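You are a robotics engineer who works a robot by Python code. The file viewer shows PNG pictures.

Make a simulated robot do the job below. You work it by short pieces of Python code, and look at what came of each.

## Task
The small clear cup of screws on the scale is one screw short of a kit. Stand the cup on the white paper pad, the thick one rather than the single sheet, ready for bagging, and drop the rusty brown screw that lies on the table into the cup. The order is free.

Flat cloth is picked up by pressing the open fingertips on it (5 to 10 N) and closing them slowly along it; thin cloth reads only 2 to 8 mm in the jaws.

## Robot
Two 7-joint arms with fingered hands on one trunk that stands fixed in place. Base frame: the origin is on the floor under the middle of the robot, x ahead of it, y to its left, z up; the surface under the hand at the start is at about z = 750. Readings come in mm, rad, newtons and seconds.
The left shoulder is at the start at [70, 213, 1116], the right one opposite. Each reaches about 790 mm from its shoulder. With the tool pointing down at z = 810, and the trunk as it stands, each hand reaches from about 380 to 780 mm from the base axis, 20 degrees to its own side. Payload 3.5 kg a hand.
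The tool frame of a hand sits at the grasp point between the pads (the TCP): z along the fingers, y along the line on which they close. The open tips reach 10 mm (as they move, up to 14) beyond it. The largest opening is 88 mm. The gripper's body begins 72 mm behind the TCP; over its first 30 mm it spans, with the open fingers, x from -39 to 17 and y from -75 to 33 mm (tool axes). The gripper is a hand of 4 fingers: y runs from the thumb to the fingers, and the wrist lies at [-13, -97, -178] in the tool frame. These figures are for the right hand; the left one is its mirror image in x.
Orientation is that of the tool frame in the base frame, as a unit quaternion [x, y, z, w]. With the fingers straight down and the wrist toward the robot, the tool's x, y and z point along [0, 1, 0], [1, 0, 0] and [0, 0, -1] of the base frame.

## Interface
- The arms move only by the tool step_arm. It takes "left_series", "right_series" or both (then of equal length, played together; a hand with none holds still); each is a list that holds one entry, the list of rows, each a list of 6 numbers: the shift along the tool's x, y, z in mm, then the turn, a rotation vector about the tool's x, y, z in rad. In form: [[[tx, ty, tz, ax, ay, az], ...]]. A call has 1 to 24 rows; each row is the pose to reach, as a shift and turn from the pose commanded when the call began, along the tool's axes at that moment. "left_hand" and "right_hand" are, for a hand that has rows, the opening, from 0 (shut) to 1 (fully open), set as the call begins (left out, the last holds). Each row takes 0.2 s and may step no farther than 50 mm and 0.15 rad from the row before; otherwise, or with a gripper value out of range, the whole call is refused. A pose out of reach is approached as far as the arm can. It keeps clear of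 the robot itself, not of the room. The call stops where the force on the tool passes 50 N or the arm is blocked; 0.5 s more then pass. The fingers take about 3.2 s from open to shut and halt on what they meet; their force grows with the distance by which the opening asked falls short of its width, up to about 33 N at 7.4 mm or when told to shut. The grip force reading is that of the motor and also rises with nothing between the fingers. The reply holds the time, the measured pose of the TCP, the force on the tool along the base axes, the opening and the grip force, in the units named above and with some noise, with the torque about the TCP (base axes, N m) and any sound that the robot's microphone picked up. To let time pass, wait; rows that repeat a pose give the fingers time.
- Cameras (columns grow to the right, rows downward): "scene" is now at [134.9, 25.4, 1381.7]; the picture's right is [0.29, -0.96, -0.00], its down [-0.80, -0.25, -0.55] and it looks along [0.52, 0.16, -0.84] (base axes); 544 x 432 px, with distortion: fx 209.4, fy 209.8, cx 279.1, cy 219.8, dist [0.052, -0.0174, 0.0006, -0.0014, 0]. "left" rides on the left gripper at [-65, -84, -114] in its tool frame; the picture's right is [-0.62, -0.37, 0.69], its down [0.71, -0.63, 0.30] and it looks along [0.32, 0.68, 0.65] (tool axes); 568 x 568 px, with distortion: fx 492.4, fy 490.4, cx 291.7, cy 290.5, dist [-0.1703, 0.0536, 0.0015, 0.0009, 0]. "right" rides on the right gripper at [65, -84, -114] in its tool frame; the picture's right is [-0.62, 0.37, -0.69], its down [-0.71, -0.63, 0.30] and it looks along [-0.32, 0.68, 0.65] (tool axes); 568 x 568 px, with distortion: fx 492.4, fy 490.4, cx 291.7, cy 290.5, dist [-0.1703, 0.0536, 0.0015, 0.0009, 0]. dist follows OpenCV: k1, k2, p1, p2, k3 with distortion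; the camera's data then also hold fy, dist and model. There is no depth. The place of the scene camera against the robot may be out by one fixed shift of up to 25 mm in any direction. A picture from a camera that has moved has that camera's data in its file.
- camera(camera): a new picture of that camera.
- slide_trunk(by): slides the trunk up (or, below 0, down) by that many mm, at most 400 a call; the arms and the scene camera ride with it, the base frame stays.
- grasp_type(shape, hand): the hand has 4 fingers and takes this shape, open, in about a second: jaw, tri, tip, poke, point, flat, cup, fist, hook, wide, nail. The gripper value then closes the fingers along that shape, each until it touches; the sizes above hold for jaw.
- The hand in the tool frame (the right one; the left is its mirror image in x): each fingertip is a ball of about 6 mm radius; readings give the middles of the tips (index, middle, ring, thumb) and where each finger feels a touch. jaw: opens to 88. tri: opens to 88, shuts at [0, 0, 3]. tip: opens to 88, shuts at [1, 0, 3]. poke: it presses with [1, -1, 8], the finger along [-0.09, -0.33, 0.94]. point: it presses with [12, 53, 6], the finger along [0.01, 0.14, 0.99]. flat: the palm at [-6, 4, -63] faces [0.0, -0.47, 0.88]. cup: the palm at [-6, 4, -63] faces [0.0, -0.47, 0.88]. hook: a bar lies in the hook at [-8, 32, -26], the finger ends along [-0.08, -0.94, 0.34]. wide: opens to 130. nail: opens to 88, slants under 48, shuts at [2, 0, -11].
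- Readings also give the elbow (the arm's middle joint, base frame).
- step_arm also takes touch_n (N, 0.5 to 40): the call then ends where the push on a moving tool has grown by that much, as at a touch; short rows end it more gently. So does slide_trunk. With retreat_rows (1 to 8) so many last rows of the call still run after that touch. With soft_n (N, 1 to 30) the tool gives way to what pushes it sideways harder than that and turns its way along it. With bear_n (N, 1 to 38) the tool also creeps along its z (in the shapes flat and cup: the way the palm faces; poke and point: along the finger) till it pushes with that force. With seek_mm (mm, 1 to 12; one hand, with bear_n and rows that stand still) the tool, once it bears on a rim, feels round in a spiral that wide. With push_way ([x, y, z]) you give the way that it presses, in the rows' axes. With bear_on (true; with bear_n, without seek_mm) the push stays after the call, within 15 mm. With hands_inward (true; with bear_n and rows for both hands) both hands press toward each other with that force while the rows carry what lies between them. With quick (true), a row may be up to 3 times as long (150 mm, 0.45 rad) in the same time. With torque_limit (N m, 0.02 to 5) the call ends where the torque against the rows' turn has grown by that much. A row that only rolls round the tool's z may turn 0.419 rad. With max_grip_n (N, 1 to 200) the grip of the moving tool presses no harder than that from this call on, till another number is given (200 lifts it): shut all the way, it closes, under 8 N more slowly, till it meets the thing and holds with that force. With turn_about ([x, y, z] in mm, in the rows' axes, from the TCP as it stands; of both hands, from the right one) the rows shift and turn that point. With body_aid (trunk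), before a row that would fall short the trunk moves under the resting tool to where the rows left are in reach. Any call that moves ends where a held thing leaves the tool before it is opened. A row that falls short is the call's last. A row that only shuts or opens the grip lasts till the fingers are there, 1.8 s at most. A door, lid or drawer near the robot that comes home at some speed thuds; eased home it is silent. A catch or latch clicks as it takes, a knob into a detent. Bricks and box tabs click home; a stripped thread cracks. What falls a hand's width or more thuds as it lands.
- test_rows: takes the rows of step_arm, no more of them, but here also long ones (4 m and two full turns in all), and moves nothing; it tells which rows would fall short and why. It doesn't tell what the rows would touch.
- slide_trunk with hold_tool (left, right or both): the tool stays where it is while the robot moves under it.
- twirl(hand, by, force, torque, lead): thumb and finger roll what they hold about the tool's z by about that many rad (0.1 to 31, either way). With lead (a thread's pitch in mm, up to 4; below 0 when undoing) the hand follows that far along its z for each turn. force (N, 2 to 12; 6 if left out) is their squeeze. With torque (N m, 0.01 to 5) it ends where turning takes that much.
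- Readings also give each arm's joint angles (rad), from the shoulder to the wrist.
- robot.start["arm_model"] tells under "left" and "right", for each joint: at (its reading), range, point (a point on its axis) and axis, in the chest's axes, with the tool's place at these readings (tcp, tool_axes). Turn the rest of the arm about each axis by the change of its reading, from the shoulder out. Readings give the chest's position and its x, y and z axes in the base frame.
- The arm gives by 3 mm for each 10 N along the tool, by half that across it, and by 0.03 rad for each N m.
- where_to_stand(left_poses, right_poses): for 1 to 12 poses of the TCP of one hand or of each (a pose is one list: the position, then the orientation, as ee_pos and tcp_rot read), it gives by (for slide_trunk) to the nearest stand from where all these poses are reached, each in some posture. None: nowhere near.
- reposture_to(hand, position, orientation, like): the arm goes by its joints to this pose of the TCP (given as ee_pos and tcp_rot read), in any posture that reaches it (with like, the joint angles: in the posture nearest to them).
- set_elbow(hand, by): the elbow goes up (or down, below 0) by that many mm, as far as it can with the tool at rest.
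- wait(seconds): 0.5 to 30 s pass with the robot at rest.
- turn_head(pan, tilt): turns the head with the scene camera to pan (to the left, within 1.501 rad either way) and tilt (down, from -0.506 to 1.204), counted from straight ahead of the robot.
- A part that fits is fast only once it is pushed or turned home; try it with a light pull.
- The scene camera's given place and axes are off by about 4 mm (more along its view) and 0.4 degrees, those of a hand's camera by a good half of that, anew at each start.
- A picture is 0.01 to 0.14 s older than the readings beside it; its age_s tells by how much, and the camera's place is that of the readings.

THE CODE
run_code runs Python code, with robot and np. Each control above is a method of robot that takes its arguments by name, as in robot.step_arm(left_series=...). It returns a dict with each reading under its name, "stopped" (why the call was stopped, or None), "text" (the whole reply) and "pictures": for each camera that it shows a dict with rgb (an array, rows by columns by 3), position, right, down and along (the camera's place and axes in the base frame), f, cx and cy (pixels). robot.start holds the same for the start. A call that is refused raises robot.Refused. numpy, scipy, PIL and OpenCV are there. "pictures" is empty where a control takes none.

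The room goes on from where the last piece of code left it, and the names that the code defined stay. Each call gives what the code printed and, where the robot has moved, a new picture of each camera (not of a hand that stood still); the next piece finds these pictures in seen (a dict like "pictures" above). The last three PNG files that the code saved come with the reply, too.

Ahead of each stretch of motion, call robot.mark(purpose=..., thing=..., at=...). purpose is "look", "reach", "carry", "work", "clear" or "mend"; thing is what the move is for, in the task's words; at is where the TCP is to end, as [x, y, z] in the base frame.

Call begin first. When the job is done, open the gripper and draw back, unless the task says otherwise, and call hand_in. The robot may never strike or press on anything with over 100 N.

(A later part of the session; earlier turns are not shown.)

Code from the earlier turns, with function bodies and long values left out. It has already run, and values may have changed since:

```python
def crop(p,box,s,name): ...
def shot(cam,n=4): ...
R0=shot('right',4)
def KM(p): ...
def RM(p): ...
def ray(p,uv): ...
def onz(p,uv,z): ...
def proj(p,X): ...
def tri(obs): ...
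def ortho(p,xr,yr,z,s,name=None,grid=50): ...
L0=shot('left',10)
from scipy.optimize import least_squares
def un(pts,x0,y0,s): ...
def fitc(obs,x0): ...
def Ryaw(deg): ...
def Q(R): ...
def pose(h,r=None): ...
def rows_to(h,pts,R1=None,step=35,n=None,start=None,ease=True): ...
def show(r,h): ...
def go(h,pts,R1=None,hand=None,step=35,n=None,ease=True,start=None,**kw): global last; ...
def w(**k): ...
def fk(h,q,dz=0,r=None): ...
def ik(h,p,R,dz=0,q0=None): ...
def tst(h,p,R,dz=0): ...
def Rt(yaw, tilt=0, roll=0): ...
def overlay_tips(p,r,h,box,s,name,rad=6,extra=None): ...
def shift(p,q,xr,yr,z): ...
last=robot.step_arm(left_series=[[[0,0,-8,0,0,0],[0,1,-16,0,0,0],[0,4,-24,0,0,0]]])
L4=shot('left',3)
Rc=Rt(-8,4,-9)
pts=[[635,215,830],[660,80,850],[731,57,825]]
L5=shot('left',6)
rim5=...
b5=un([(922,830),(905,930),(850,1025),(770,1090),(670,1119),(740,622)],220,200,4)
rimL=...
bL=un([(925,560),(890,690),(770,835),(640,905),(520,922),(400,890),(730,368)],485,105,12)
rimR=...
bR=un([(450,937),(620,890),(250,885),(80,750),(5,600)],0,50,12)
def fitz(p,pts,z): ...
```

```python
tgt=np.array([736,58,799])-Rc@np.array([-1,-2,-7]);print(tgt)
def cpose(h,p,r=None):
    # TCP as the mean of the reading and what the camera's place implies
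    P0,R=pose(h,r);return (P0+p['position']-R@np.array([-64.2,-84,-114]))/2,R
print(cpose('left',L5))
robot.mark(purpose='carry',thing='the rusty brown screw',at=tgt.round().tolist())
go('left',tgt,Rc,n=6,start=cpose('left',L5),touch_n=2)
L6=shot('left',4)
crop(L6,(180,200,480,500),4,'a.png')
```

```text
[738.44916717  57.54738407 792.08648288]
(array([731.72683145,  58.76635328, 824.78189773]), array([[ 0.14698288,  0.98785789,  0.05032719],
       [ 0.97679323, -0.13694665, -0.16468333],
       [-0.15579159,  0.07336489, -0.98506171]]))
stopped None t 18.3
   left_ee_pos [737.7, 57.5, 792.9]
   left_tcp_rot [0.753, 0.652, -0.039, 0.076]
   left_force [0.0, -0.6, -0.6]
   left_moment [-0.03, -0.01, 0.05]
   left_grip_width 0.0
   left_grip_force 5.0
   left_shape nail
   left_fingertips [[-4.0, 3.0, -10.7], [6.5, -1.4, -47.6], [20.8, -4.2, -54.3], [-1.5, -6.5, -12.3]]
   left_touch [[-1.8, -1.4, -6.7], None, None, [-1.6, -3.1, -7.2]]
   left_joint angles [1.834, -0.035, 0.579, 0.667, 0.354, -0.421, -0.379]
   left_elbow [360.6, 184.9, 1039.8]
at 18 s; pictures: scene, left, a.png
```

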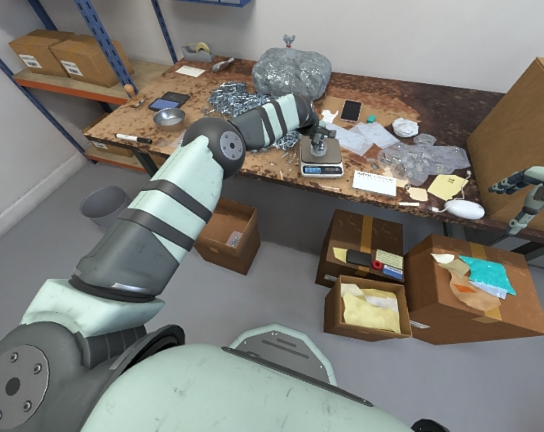

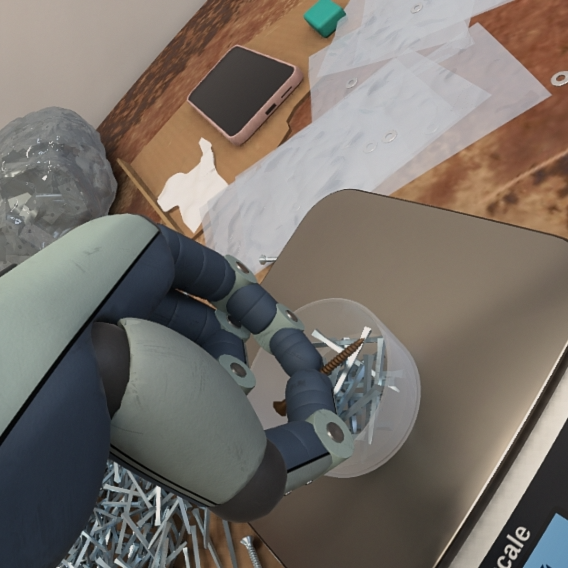

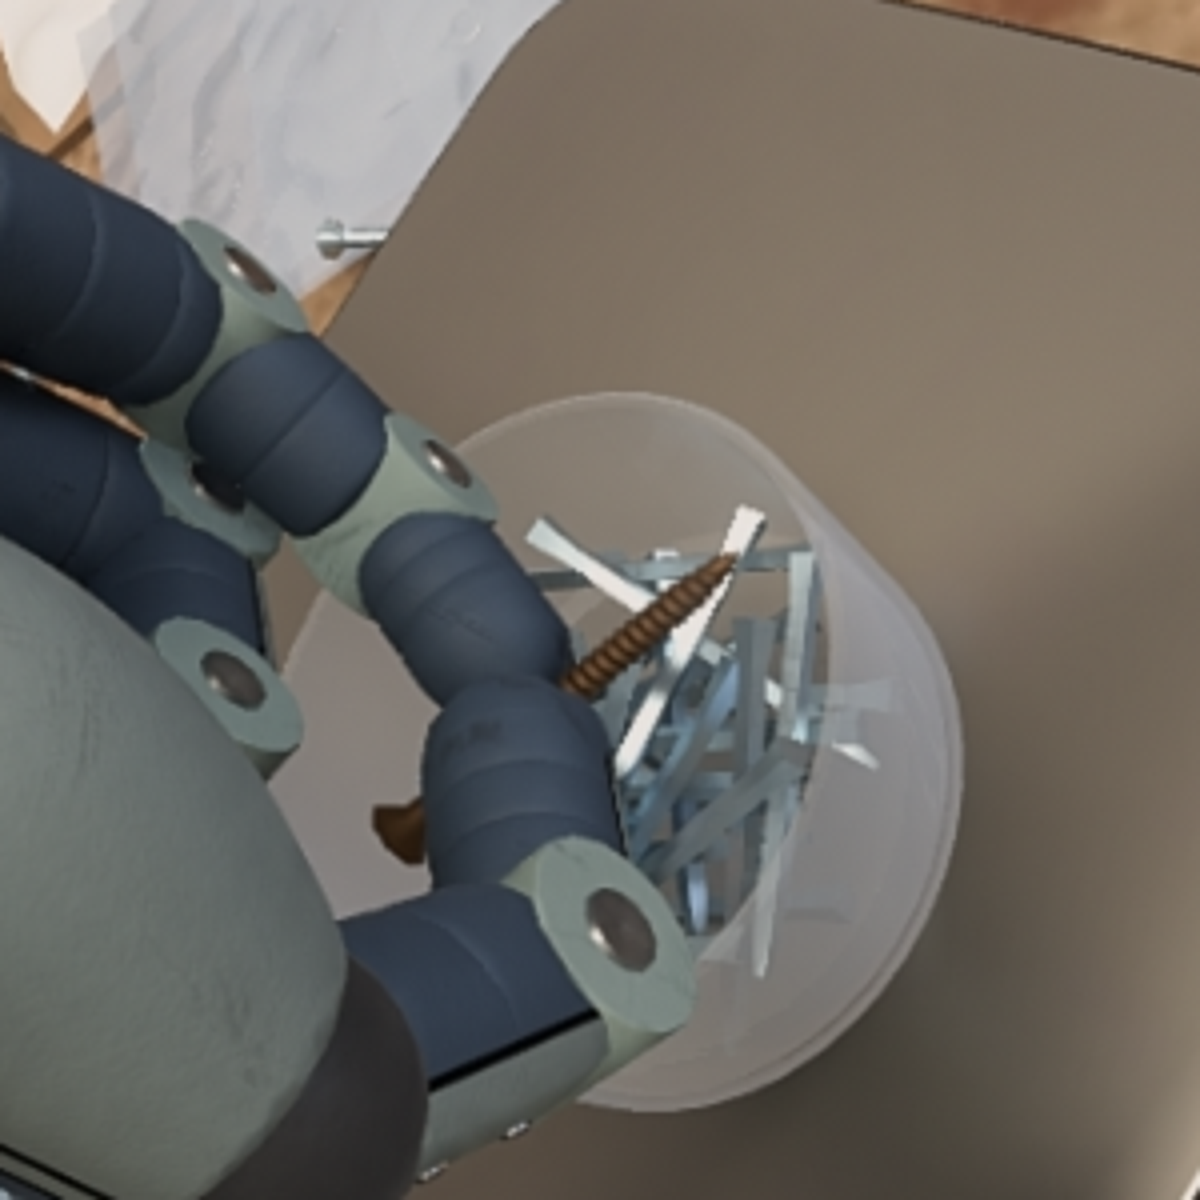

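```python
robot.mark(purpose='clear',thing='the rusty brown screw',at=[737,59,826])
last=robot.step_arm(left_series=[[[0,0,0,0,0,0]]],left_hand=13/88); print(last['text'])
L7=shot('left',3)
crop(L7,(180,200,480,500),4,'a.png')
```

```text
time_s: 19.7
left_ee_pos: [737.6, 57.2, 793.0]
left_tcp_rot: [0.753, 0.652, -0.039, 0.076]
left_force: [-1.3, -0.7, 0.4]
left_mean force: [0.03, 0.03, 0.17]
left_moment: [0.02, 0.0, 0.0]
left_grip_width: 14.1
left_grip_force: 0.0
left_shape: nail
left_fingertips: [[-1.6, 12.9, -10.5], [6.8, -3.0, -40.0], [21.2, -6.2, -46.5], [-1.5, -12.7, -11.6]]
left_touch: [-, -, -, [-0.3, -24.1, -8.0]]
left_joint angles: [1.836, -0.037, 0.579, 0.667, 0.354, -0.421, -0.379]
left_elbow: [358.6, 185.1, 1039.1]
right_ee_pos: [479.1, -311.8, 931.3]
right_tcp_rot: [0.708, 0.707, 0.0, -0.002]
right_force: [-0.6, 0.8, -0.6]
right_mean force: [-0.13, -0.09, -0.02]
right_moment: [-0.01, 0.04, 0.04]
right_grip_width: 87.8
right_grip_force: 0.0
right_shape: jaw
right_fingertips: [[5.4, 48.7, 1.8], [-9.0, 49.5, 2.9], [-23.0, 49.3, 0.5], [-0.2, -50.0, 0.5]]
right_joint angles: [2.972, 0.826, 0.382, 2.035, 0.852, -0.197, -0.588]
right_elbow: [131.0, -421.6, 1185.1]
left joints allow a turn about the tool's z of: [0.349, -0.524]
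trunk travel left (down, up): [-549.0, 291.0]
chest position: [3.4, -1.7, 984.7]
chest axes: [[1.0, 0.0, -0.0034], [0.0, 1.0, 0.0012], [0.0034, -0.0012, 1.0]]
head pan, tilt: [0.298, 0.991]
at 20 s; pictures: scene, left, a.png
```

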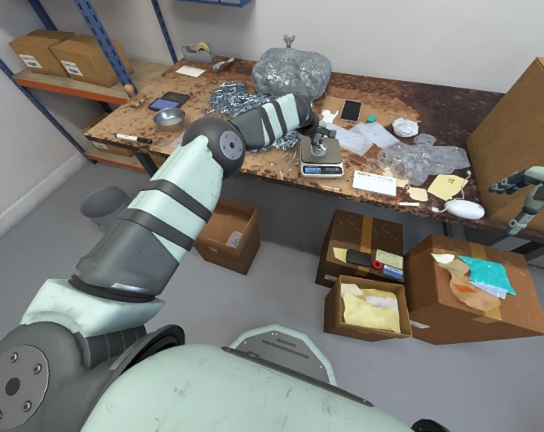

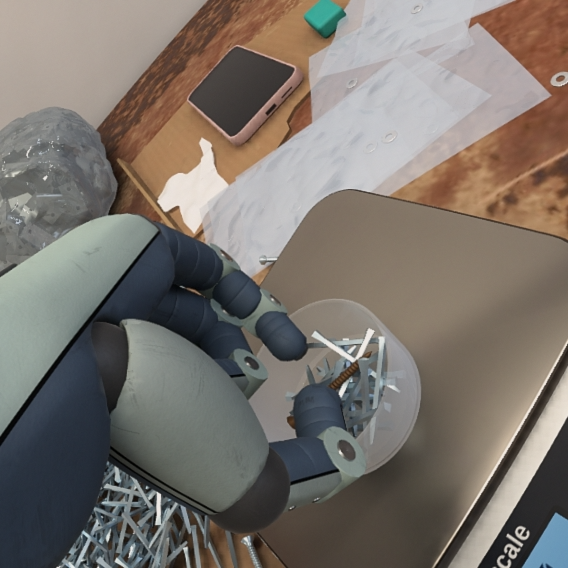

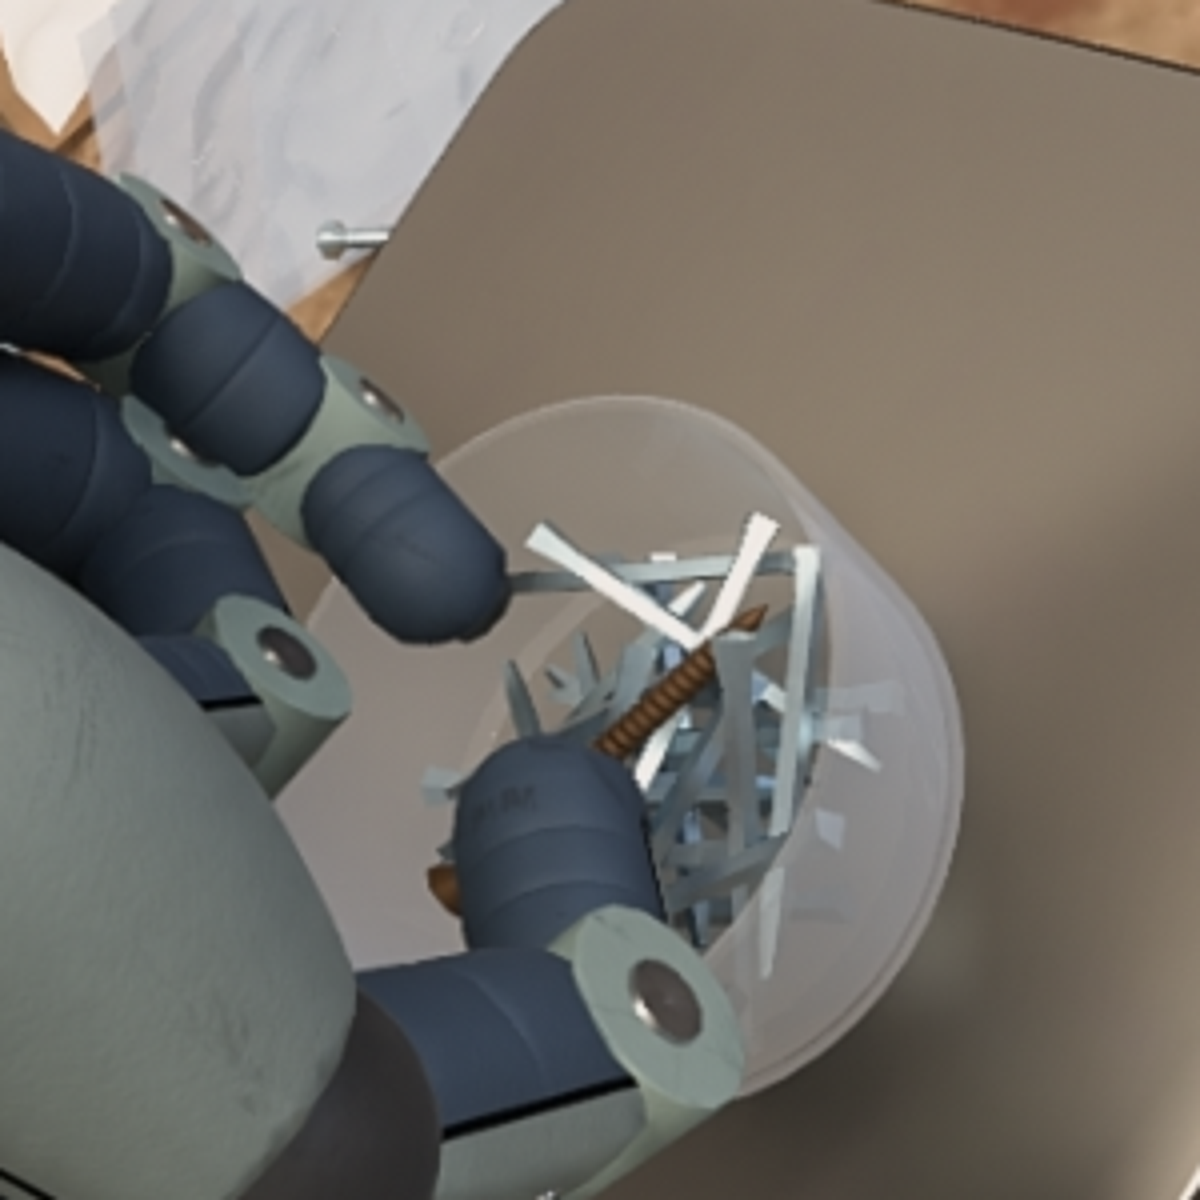

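```python
go('left',[736,56,823],Rc,n=4)
robot.mark(purpose='reach',thing='the small clear cup of screws',at=[735,56,790])
last=robot.grasp_type(shape='tri',hand='left');show(last,'left')
L8=shot('left',6)
crop(L8,(220,240,520,540),4,'a.png')
```

```text
stopped None t 25.1
   left_ee_pos [738.5, 56.0, 822.7]
   left_tcp_rot [0.754, 0.652, -0.035, 0.077]
   left_force [0.3, 0.5, -0.1]
   left_moment [0.03, 0.01, 0.05]
   left_grip_width 14.5
   left_grip_force 0.1
   left_shape nail
   left_fingertips [[-1.6, 12.9, -10.5], [6.8, -3.0, -40.0], [21.2, -6.2, -46.5], [-1.5, -12.7, -11.6]]
   left_joint angles [1.89, -0.042, 0.578, 0.67, 0.375, -0.459, -0.372]
   left_elbow [355.4, 186.5, 1055.2]
stopped None t 26.2
   left_ee_pos [737.8, 55.3, 821.8]
   left_tcp_rot [0.754, 0.651, -0.035, 0.077]
   left_force [-0.5, 0.3, -0.7]
   left_moment [-0.03, -0.01, 0.03]
   left_grip_width 84.8
   left_grip_force 0.1
   left_shape tri
   left_fingertips [[-5.5, 47.7, 2.9], [8.1, 45.9, 4.5], [21.2, -6.2, -46.5], [-1.1, -48.9, 1.6]]
   left_joint angles [1.888, -0.042, 0.578, 0.67, 0.375, -0.459, -0.372]
   left_elbow [355.4, 186.5, 1055.2]
at 27 s; pictures: scene, left, a.png
```

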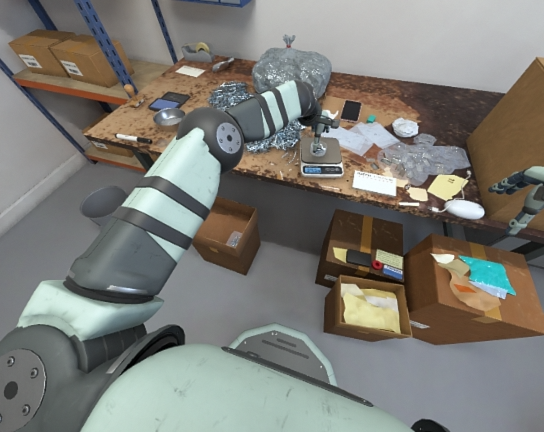

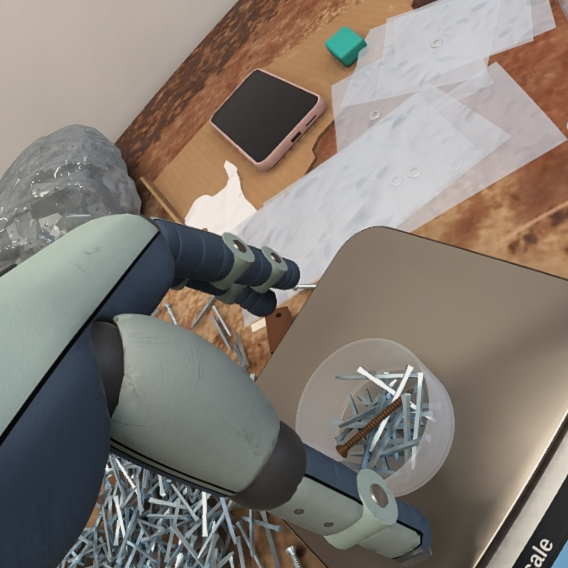

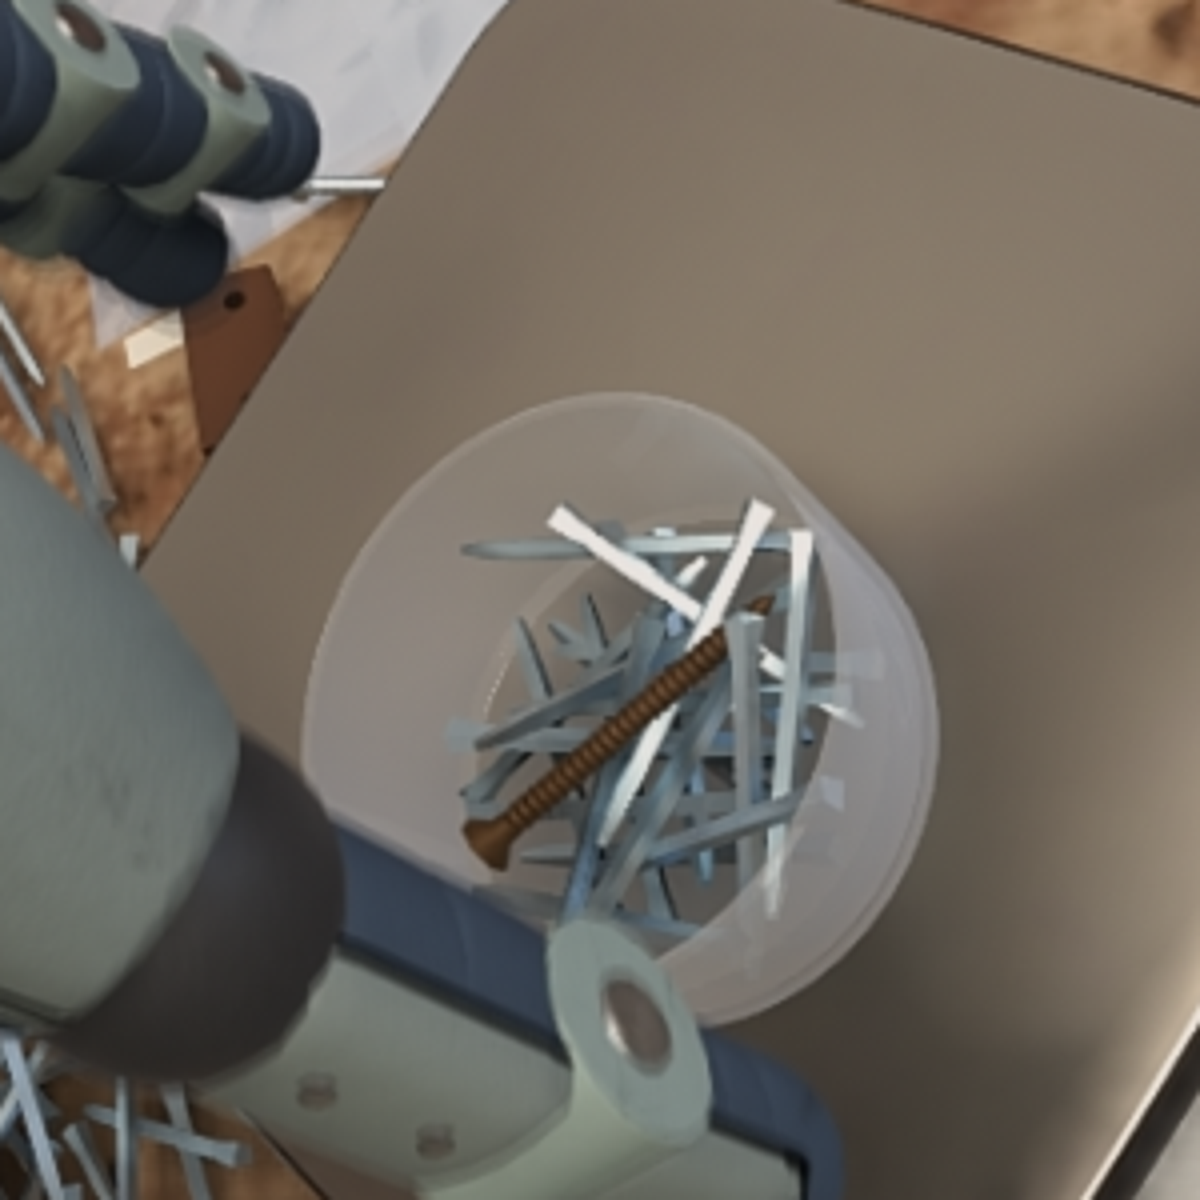

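```python
rim8=un([(303,740),(322,635),(385,520),(480,435),(610,392),(700,408),(780,470),(828,570),(835,680),(805,790),(740,895),(670,955)],220,240,4)
b8=un([(938,730),(915,840),(850,945),(780,1003),(720,1025),(470,720),(510,615),(590,545)],220,240,4)
rim7=un([(445,460),(530,412),(620,395),(700,408),(770,465),(820,570),(830,670),(800,800),(720,930),(320,610)],180,200,4)
b7=un([(965,760),(940,880),(870,1000),(760,1090)],180,200,4)
print(fitc([(L0,rimL),(L5,rim5),(L7,rim7),(L8,rim8)],[735,57,800,27]))
print(fitc([(L0,bL),(L5,b5),(L7,b7),(L8,b8)],[735,57,775,27]))
for z in (797,800,803): print(z,fitz(L8,rim8,z),fitz(L7,rim7,z))
for z in (772,775,778): print(z,fitz(L8,b8,z),fitz(L7,b7,z))
print(tri([(L7,un([(768,606)],180,200,4)[0]),(L8,un([(775,596)],220,240,4)[0])]))
for z in (788,792,796,800):
    a,b=[onz(L8,u,z) for u in un([(775,596),(480,850)],220,240,4)];print(a.round(1),b.round(1),np.linalg.norm(a-b).round(1))
pad=np.array([onz(R0,uv,758) for uv in un([(437,90),(1012,680),(755,1047),(85,422)],30,230,6)]);print(pad.round(1),pad.mean(0))
for y in (-25,-30,-35):
    R=Rt(y,4,-9)
    for p in ([660,-138,774],[660,-130,774],[660,-135,815]):
        print(y,p,ik('left',p,R,-130)[:2],tst('left',p,R))
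```

```text
(array([734.5,  58.2, 800. ,  26.3]), array([-0.4, -1.2, -0.5,  0.1,  0.4,  0.7,  0.4,  0.5,  1. ,  1.4,  0.6,
        0.2,  0.6, -0.1, -0.1,  0.1,  0.5,  0.7,  0.8,  0.7,  0. , -0.1,
        0. , -0. , -0.4, -0.7, -1. , -0.2,  0.4,  0.7,  1. ,  0.5,  0.1,
        0. , -0.3, -0.7, -1.2,  1.4,  0.9, -0. , -0.7, -0.9, -1.1, -1.3,
       -1.4, -1.2, -0.9, -0.1,  0.5]))
(array([734.2,  58.8, 777. ,  25.1]), array([ 0.8,  0.2,  0.1,  0.3,  0.1, -0.1, -0.2,  0.5,  0.2, -0.1, -0.3,
       -0.6, -0.3,  0.8, -0.2, -0.7, -0.7, -0.7, -0.7, -0.1,  0.6,  0.8,
        0.1,  0.6, -0.6]))
797 (array([736.6,  60.4,  26.9]), np.float64(0.2)) (array([737.4,  57.6,  26.2]), np.float64(0.17))
800 (array([734.6,  59.7,  26.3]), np.float64(0.2)) (array([734.8,  56.8,  25.5]), np.float64(0.17))
803 (array([732.5,  58.9,  25.8]), np.float64(0.19)) (array([732.2,  55.9,  24.8]), np.float64(0.16))
772 (array([736.9,  61. ,  25.8]), np.float64(0.33)) (array([741.6,  59.7,  29.2]), np.float64(0.0))
775 (array([735.2,  60.3,  25.4]), np.float64(0.32)) (array([739.4,  59. ,  28.5]), np.float64(0.0))
778 (array([733.5,  59.7,  24.9]), np.float64(0.31)) (array([737.2,  58.2,  27.9]), np.float64(0.0))
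(array([723.79422241,  39.48139539, 801.3150357 ]), [array([-2.9,  2.9]), array([ 2.5, -2.6])])
[731.9  42.1 788. ] [735.   77.7 788. ] 35.7
[729.5  41.7 792. ] [732.5  76.3 792. ] 34.8
[727.   41.2 796. ] [730.   74.9 796. ] 33.9
[724.6  40.8 800. ] [727.5  73.6 800. ] 32.9
[[ 698.9  -77.5  758. ]
 [ 698.7 -203.9  758. ]
 [ 623.4 -203.9  758. ]
 [ 622.9  -77.5  758. ]] [ 660.95524228 -140.70573628  758.        ]
-25 [660, -138, 774] (array([ 1.79, -0.37,  0.57,  0.61,  0.29, -0.43, -0.31]), np.float64(0.0)) every row is in reach
-25 [660, -130, 774] (array([ 1.81, -0.34,  0.6 ,  0.66,  0.3 , -0.4 , -0.33]), np.float64(0.0)) every row is in reach
-25 [660, -135, 815] (array([ 1.89, -0.35,  0.6 ,  0.65,  0.31, -0.47, -0.3 ]), np.float64(0.0)) every row is in reach
-30 [660, -138, 774] (array([ 1.76, -0.36,  0.56,  0.56,  0.23, -0.49, -0.38]), np.float64(0.0)) every row is in reach
-30 [660, -130, 774] (array([ 1.79, -0.32,  0.59,  0.62,  0.24, -0.46, -0.4 ]), np.float64(0.0)) every row is in reach
-30 [660, -135, 815] (array([ 1.86, -0.34,  0.6 ,  0.61,  0.25, -0.53, -0.37]), np.float64(0.0)) every row is in reach
-35 [660, -138, 774] (array([ 1.72, -0.35,  0.54,  0.48,  0.16, -0.57, -0.44]), np.float64(0.1)) every row is in reach
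-35 [660, -130, 774] (array([ 1.75, -0.32,  0.58,  0.55,  0.18, -0.53, -0.47]), np.float64(0.0)) every row is in reach
-35 [660, -135, 815] (array([ 1.83, -0.33,  0.58,  0.54,  0.19, -0.6 , -0.43]), np.float64(0.1)) every row is in reach
at 28 s; pictures: scene
```

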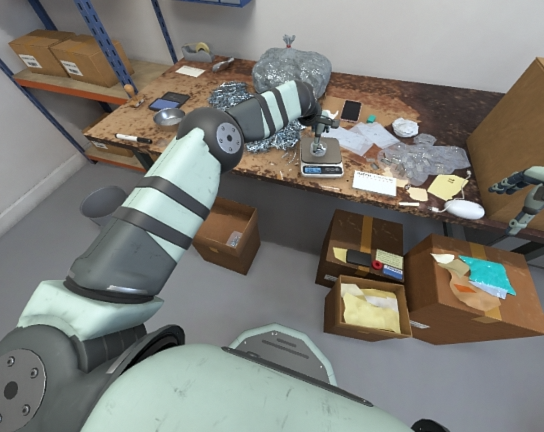

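```python
tg=np.array([734.5,58.3,789.5])-Rc@np.array([0.5,-0.5,6]);print(tg)
robot.mark(purpose='reach',thing='the small clear cup of screws',at=tg.round().tolist())
go('left',tg,Rc,n=5,start=cpose('left',L8),hand=68/88,touch_n=4)
L9=shot('left',4)
P0,R=cpose('left',L9);print(P0);print([(P0+R@np.array(t)).round(1) for t in last['left_fingertips']])
circ=lambda c,r,z:[[c[0]+r*np.cos(u),c[1]+r*np.sin(u),z] for u in np.linspace(0,6.28,80)]
overlay_tips(L9,last,'left',(180,220,500,540),3.5,'a.png',extra=circ((734.5,58.3),26.3,800)+circ((734.5,58.3),25.1,776))
```

```text
[734.64106096  58.72930873 795.52459922]
stopped None t 29.4
   left_ee_pos [732.2, 57.3, 795.6]
   left_tcp_rot [0.754, 0.651, -0.038, 0.08]
   left_force [-0.2, -0.2, 0.7]
   left_moment [0.02, 0.02, -0.01]
   left_grip_width 65.0
   left_grip_force 0.0
   left_shape tri
   left_fingertips [[-7.4, 38.9, 3.1], [7.4, 39.9, 3.3], [20.5, -5.4, -46.0], [0.5, -39.7, 1.6]]
   left_joint angles [1.868, -0.012, 0.588, 0.74, 0.349, -0.38, -0.368]
   left_elbow [357.3, 193.4, 1048.7]
[732.74194543  57.53613327 796.26281885]
[array([770.2,  44.4, 797.2]), array([773.4,  58.6, 794.7]), array([728.3,  86.1, 837.8]), array([693.7,  63.3, 791.8])]
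at 30 s; pictures: scene, left, a.png
```

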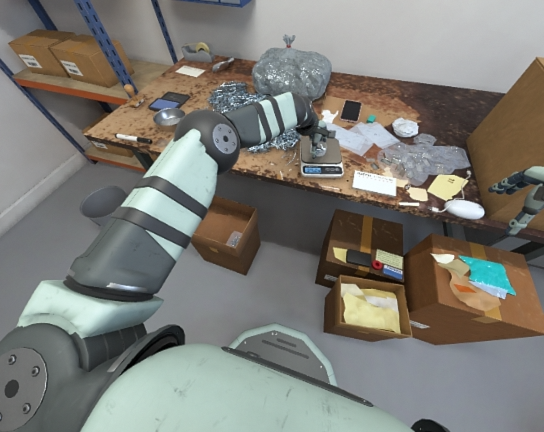

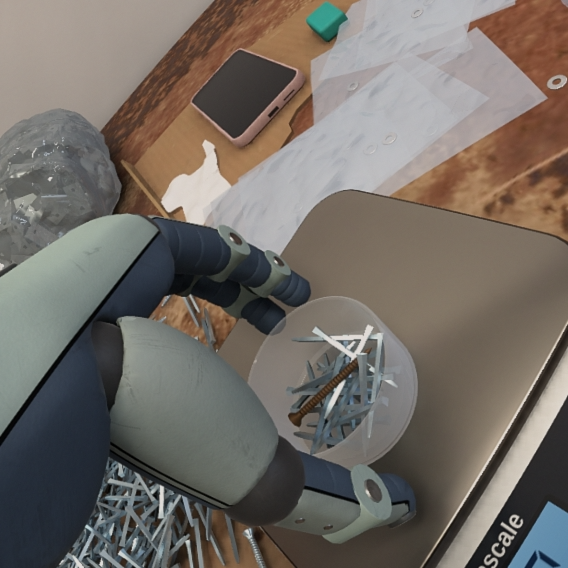

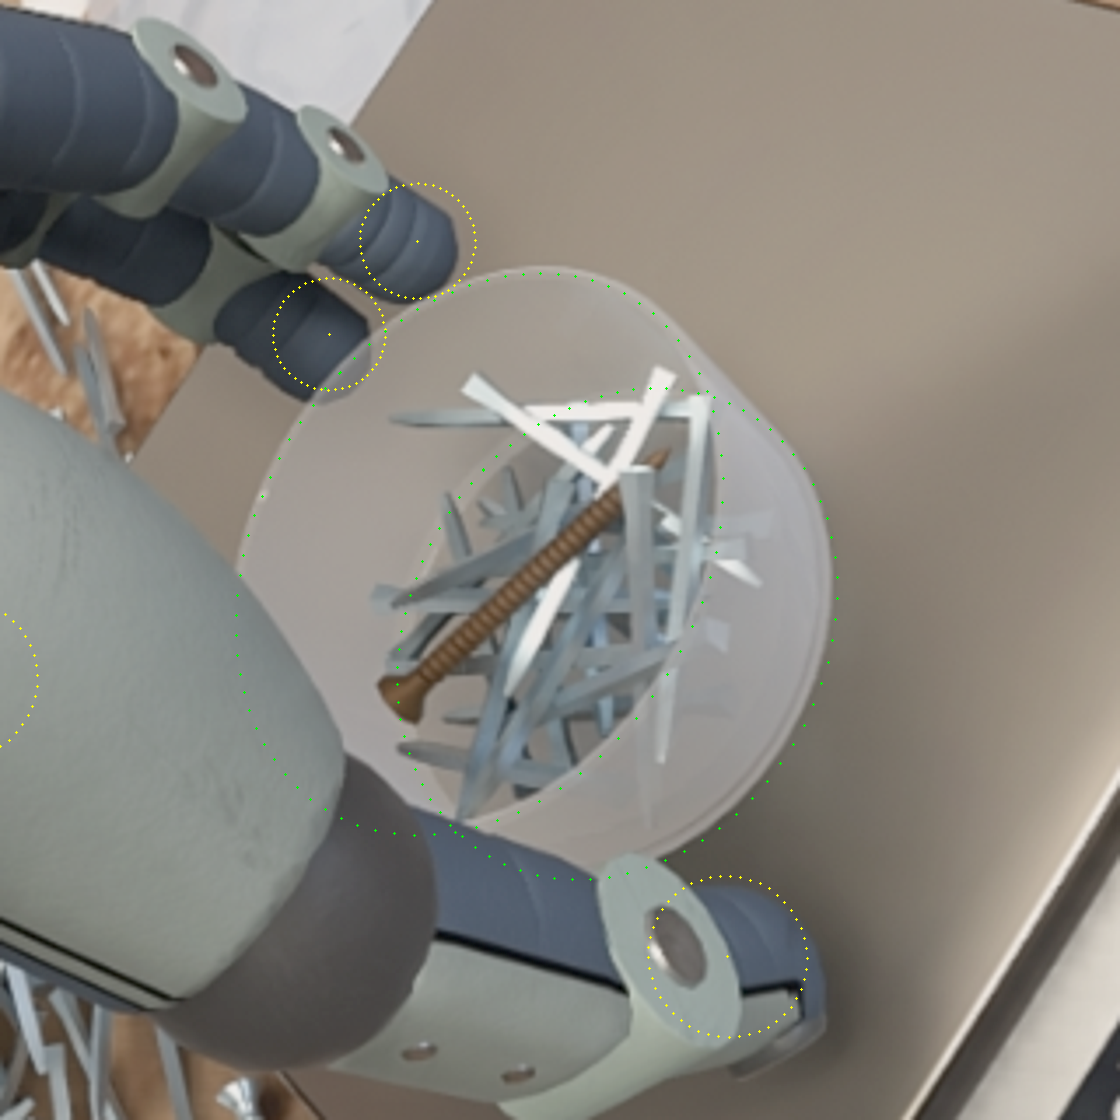

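```python
def rel(h,d,n=2,**kw):
    global last
    P0,R=pose(h);v=R.T@np.array(d,float)
    last=robot.step_arm(**{h+'_series':[[[float(x) for x in v*(i+1)/n]+[0,0,0] for i in range(n)]]},**kw);show(last,h);return last
rel('left',[2,0,-5.5],n=2)
last=robot.step_arm(left_series=[[[0]*6]],left_hand=0,max_grip_n=5);show(last,'left')
L10=shot('left',4);r10=last
P0,R=cpose('left',L10);print(P0);print([(P0+R@np.array(t)).round(1) for t in last['left_fingertips']])
overlay_tips(L10,last,'left',(180,220,500,540),3.5,'a.png',extra=circ((734.5,58.3),26.3,800)+circ((734.5,58.3),25.1,776))
```

```text
stopped None t 30.8
   left_ee_pos [734.5, 58.9, 790.7]
   left_tcp_rot [0.754, 0.651, -0.039, 0.079]
   left_force [0.4, 0.1, 0.2]
   left_moment [-0.02, -0.01, -0.01]
   left_grip_width 64.9
   left_grip_force 0.1
   left_shape tri
   left_fingertips [[-6.6, 40.2, 3.1], [7.4, 39.9, 3.3], [20.5, -5.4, -46.0], [0.1, -41.6, 2.4]]
   left_joint angles [1.847, -0.019, 0.581, 0.714, 0.342, -0.387, -0.372]
   left_elbow [359.8, 194.3, 1039.4]
stopped None t 32.6
   left_ee_pos [734.8, 59.2, 790.8]
   left_tcp_rot [0.754, 0.651, -0.038, 0.08]
   left_force [-0.5, 0.2, 0.9]
   left_mean force [-0.08, 0.0, 0.02]
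   left_moment [0.0, 0.04, 0.02]
   left_grip_width 47.1
   left_grip_force 5.5
   left_shape tri
   left_fingertips [[-7.2, 28.6, 3.0], [7.7, 28.9, 3.4], [20.9, -6.0, -50.8], [0.6, -31.0, 3.9]]
   left_touch [[-5.2, 25.1, 3.3], [6.7, 24.5, 2.7], None, [0.9, -26.1, 3.2]]
   left_joint angles [1.845, -0.021, 0.581, 0.707, 0.342, -0.389, -0.37]
   left_elbow [364.4, 188.9, 1040.9]
[735.50444543  59.09863327 790.77531885]
[array([762.8,  47.6, 791. ]), array([765.4,  62. , 788.2]), array([730.3,  89. , 837. ]), array([705.2,  63.4, 784.6])]
at 33 s; pictures: scene, left, a.png
```

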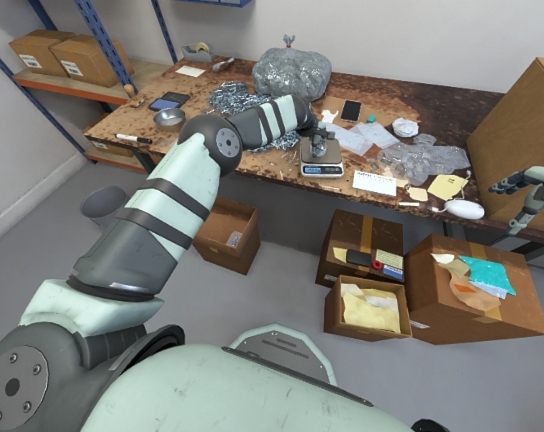

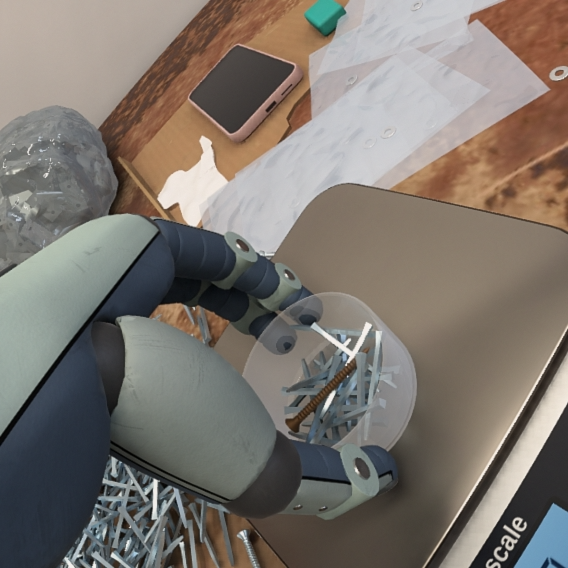

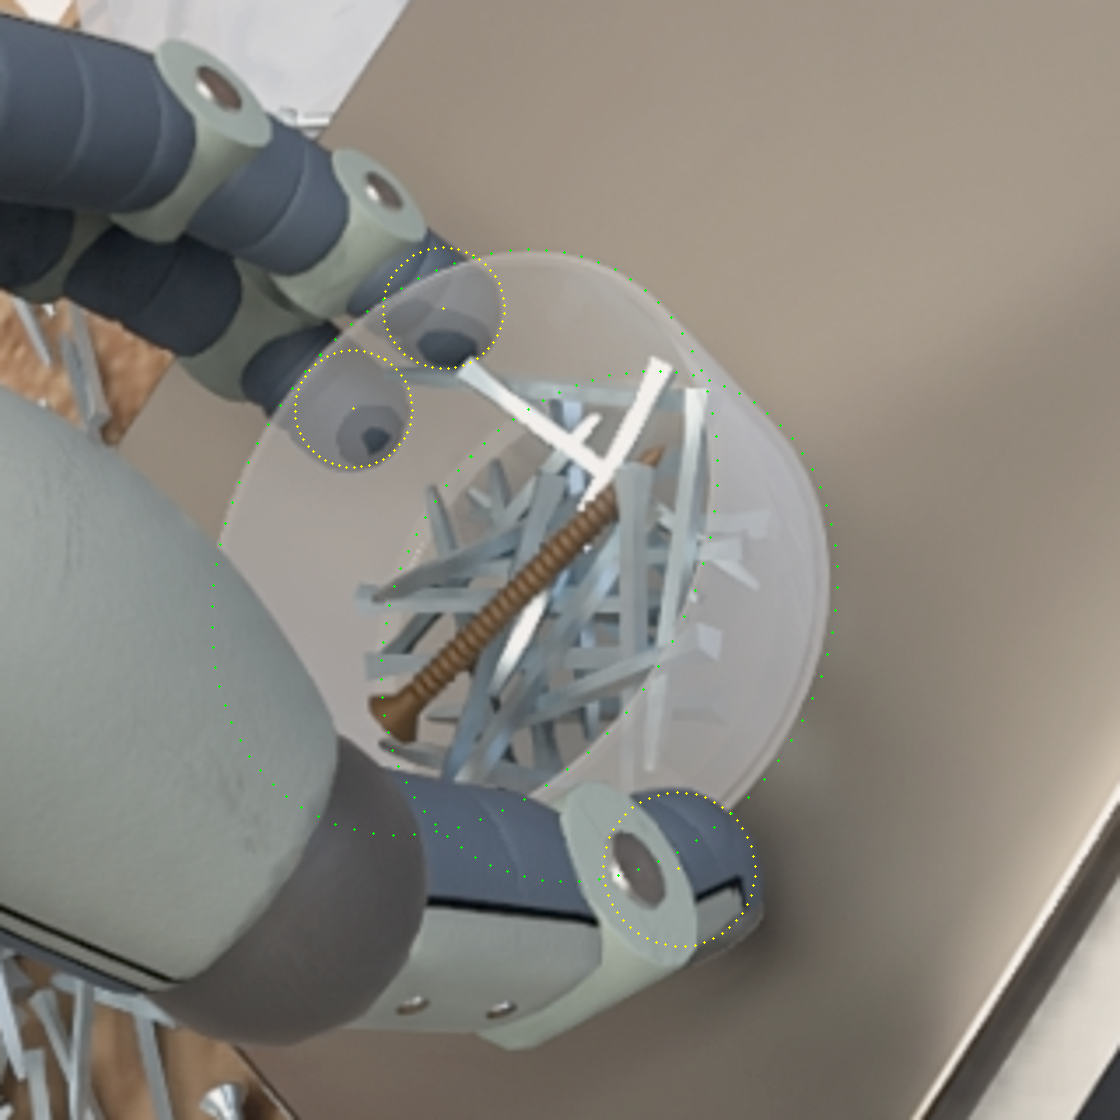

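```python
robot.mark(purpose='carry',thing='the small clear cup of screws',at=[662,-135,773])
go('left',[[735,59,806],[731,52,815]],Rc,n=5,start=cpose('left',L10))
L11=shot('left',4)
P10,R10=cpose('left',L10,r10)
cupT=[R10.T@(np.array(x)-L10['position']) for x in circ((734.7,58.1),26.3,800)+circ((734.7,58.1),25.1,776)]
P0,R=pose('left')
overlay_tips(L11,last,'left',(180,220,500,540),3.5,'a.png',extra=[L11['position']+R@x for x in cupT])
Rp=Rt(-27,4,-9)
print(robot.test_rows(left_series=[rows_to('left',[[700,-20,825],[662,-135,825],[662,-135,788]],Rp,n=15)])['text'])
```

```text
stopped None t 34.4
   left_ee_pos [729.7, 50.6, 815.5]
   left_tcp_rot [0.754, 0.651, -0.036, 0.074]
   left_force [-0.2, 0.9, -1.1]
   left_moment [0.01, 0.03, 0.0]
   left_grip_width 47.8
   left_grip_force 4.9
   left_shape tri
   left_fingertips [[-7.2, 28.6, 3.0], [7.7, 28.9, 3.4], [20.7, -4.9, -53.7], [0.6, -31.0, 3.9]]
   left_touch [[-6.5, 25.1, 2.7], [6.5, 25.2, 2.8], None, [0.8, -26.1, 2.3]]
   left_joint angles [1.904, -0.037, 0.583, 0.735, 0.377, -0.414, -0.356]
   left_elbow [356.1, 185.5, 1056.8]
every row is in reach
left fingertips at the last pose, as now bent (base frame): [[686.0, -155.0, 788.0], [693.0, -142.0, 786.0], [669.0, -105.0, 836.0], [636.0, -122.0, 782.0]]
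at 35 s; pictures: scene, left, a.png
```

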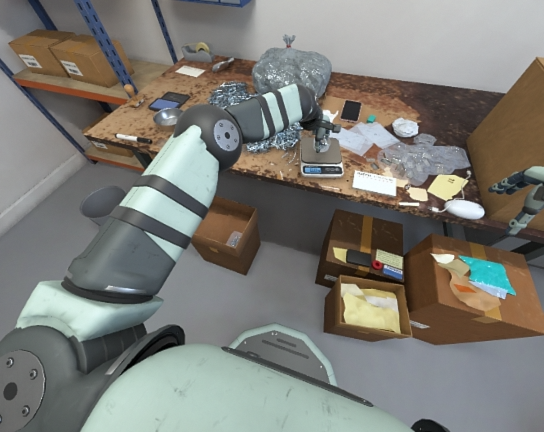

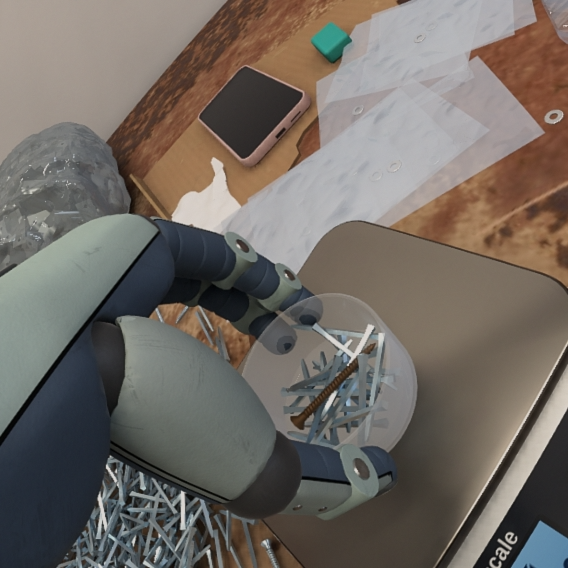

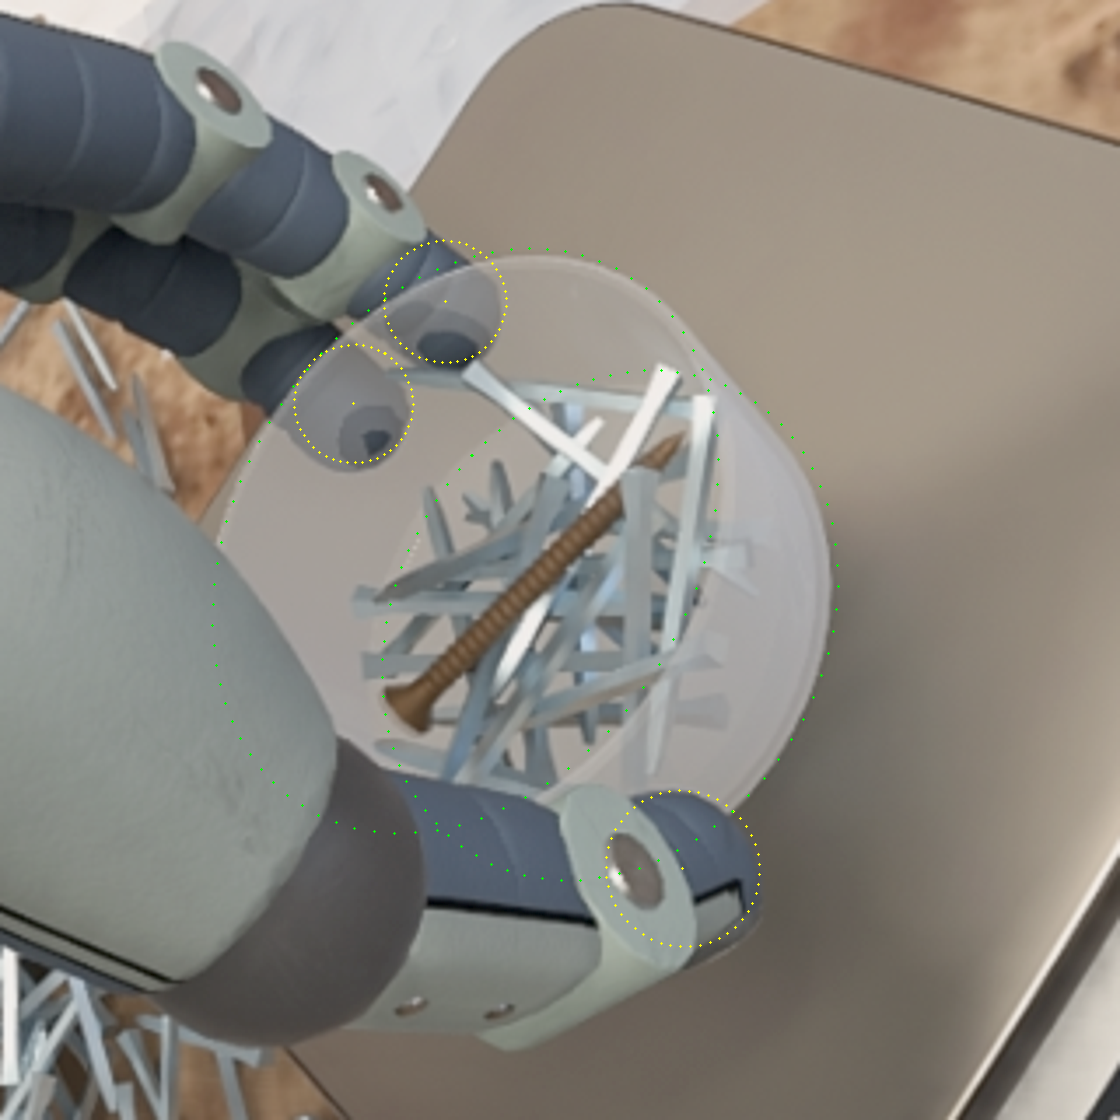

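```python
go('left',[[700,-20,825],[662,-135,825],[662,-135,786]],Rp,n=15,start=cpose('left',L11))
L12=shot('left',4)
P0,R=pose('left')
X=np.array([L12['position']+R@x for x in cupT]);print(X[:80].mean(0),X[80:].mean(0),X[80:,2].min(),X[80:,2].max())
overlay_tips(L12,last,'left',(150,150,568,568),2.8,'a.png',extra=list(X)+[a+(b-a)*t for a,b in zip(pad,np.roll(pad,1,0)) for t in np.linspace(0,1,40)])
```

```text
stopped None t 42.3
   left_ee_pos [663.4, -137.0, 787.6]
   left_tcp_rot [0.85, 0.52, -0.046, 0.072]
   left_force [-0.4, -0.4, -0.6]
   left_moment [0.0, -0.02, 0.01]
   left_grip_width 47.8
   left_grip_force 4.6
   left_shape tri
   left_fingertips [[-7.2, 28.6, 3.0], [7.7, 28.9, 3.4], [20.7, -4.9, -53.7], [1.1, -30.6, 2.8]]
   left_touch [[-6.6, 25.6, 2.8], [7.5, 25.3, 2.9], None, [-0.1, -25.8, 3.1]]
   left_joint angles [1.833, -0.337, 0.613, 0.653, 0.293, -0.424, -0.358]
   left_elbow [339.0, 100.6, 1035.3]
[ 660.4038682  -135.7725858   795.93653981] [ 660.55444108 -135.62345833  771.93747116] 771.7074135147652 772.1648366934239
at 43 s; pictures: scene, left, a.png
```

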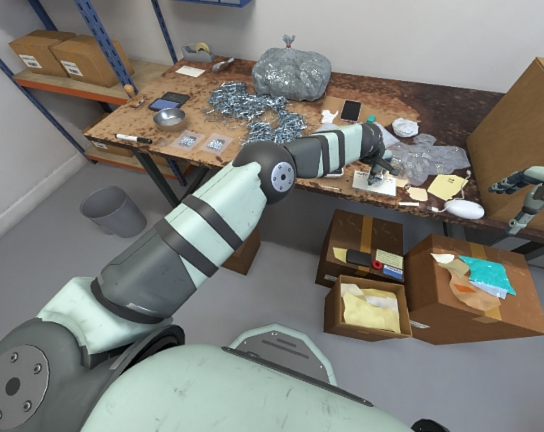

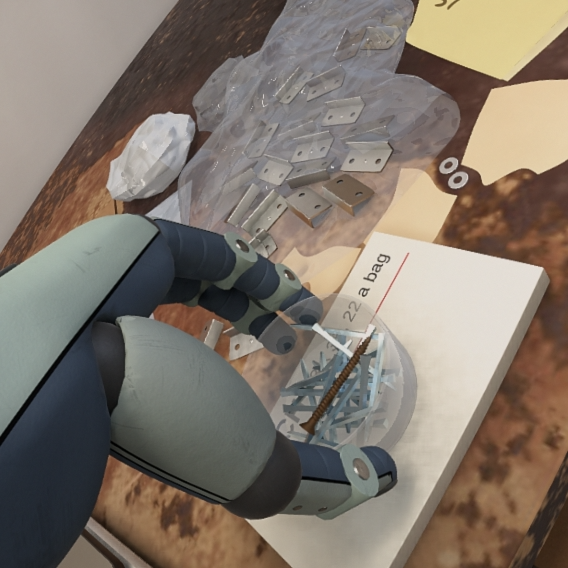

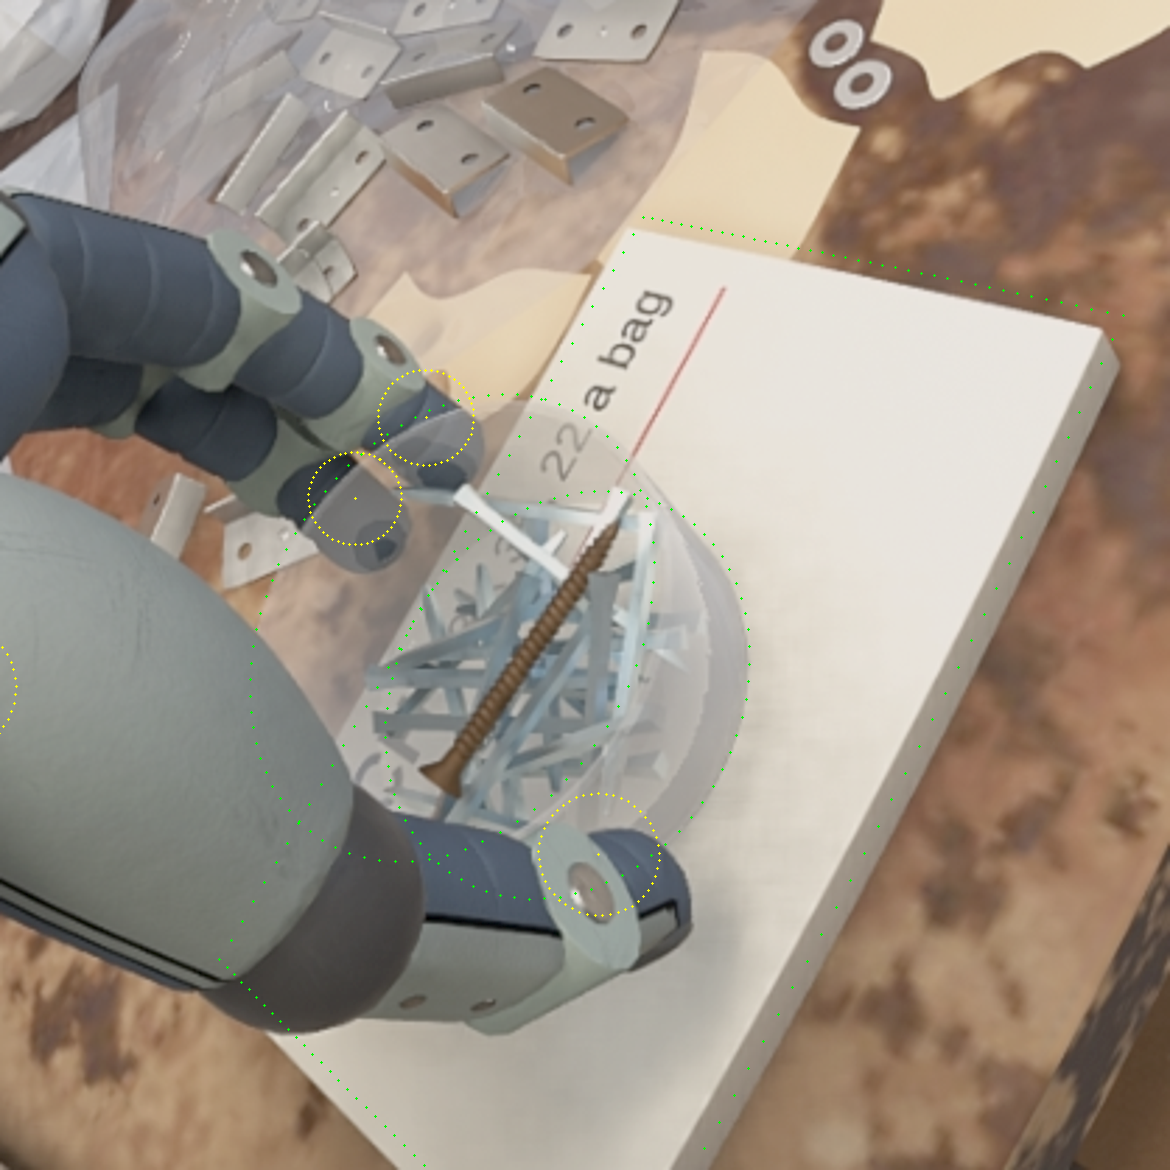

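```python
for z in (758,760,762): print([onz(L12,u,z).round(1) for u in un([(630,228),(1100,328),(668,1168),(397,1168)],150,150,2.8)])
P0,R=pose('left')
rows=[[float(x) for x in R.T@np.array([0,0,-d])]+[0,0,0] for d in (4,8,10,11.5,13,14.5,16,17)]
last=robot.step_arm(left_series=[rows],touch_n=2);show(last,'left')
L13=shot('left',4)
P0,R=pose('left')
X=np.array([L13['position']+R@x for x in cupT]);print(X[:80].mean(0),X[80:].mean(0),X[80:,2].min(),X[80:,2].max())
overlay_tips(L13,last,'left',(150,150,568,568),2.8,'a.png',extra=list(X))
```

```text
[array([ 699.9, -201.6,  758. ]), array([ 625.2, -201.7,  758. ]), array([625.3, -96.1, 758. ]), array([655.2, -74.8, 758. ])]
[array([ 697.9, -200.7,  760. ]), array([ 624.3, -200.7,  760. ]), array([624.4, -96.7, 760. ]), array([653.9, -75.6, 760. ])]
[array([ 695.9, -199.8,  762. ]), array([ 623.4, -199.8,  762. ]), array([623.5, -97.2, 762. ]), array([652.6, -76.5, 762. ])]
stopped stopped in row 8 (left hand): the force on the tool changed by as much as was asked; the commanded pose now lies on the row's line, as far along as the tool got t 48.8
   left_ee_pos [661.2, -135.6, 773.8]
   left_tcp_rot [0.85, 0.52, -0.046, 0.071]
   left_force [-0.1, -0.3, 0.3]
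   left_moment [-0.01, 0.02, 0.01]
   left_grip_width 47.8
   left_grip_force 5.3
   left_shape tri
   left_fingertips [[-7.2, 28.6, 3.0], [7.7, 28.9, 3.4], [20.7, -4.9, -53.7], [-0.3, -31.1, 3.1]]
   left_touch [[-5.9, 24.4, 3.2], [7.2, 24.8, 2.9], None, [0.2, -25.8, 3.5]]
   left_joint angles [1.805, -0.34, 0.6, 0.641, 0.284, -0.414, -0.361]
   left_elbow [341.3, 97.0, 1024.8]
[ 660.94278236 -135.80058095  783.37826922] [ 661.06841507 -135.61067311  759.37934511] 759.136090827978 759.6207947654127
at 49 s; pictures: scene, left, a.png
```

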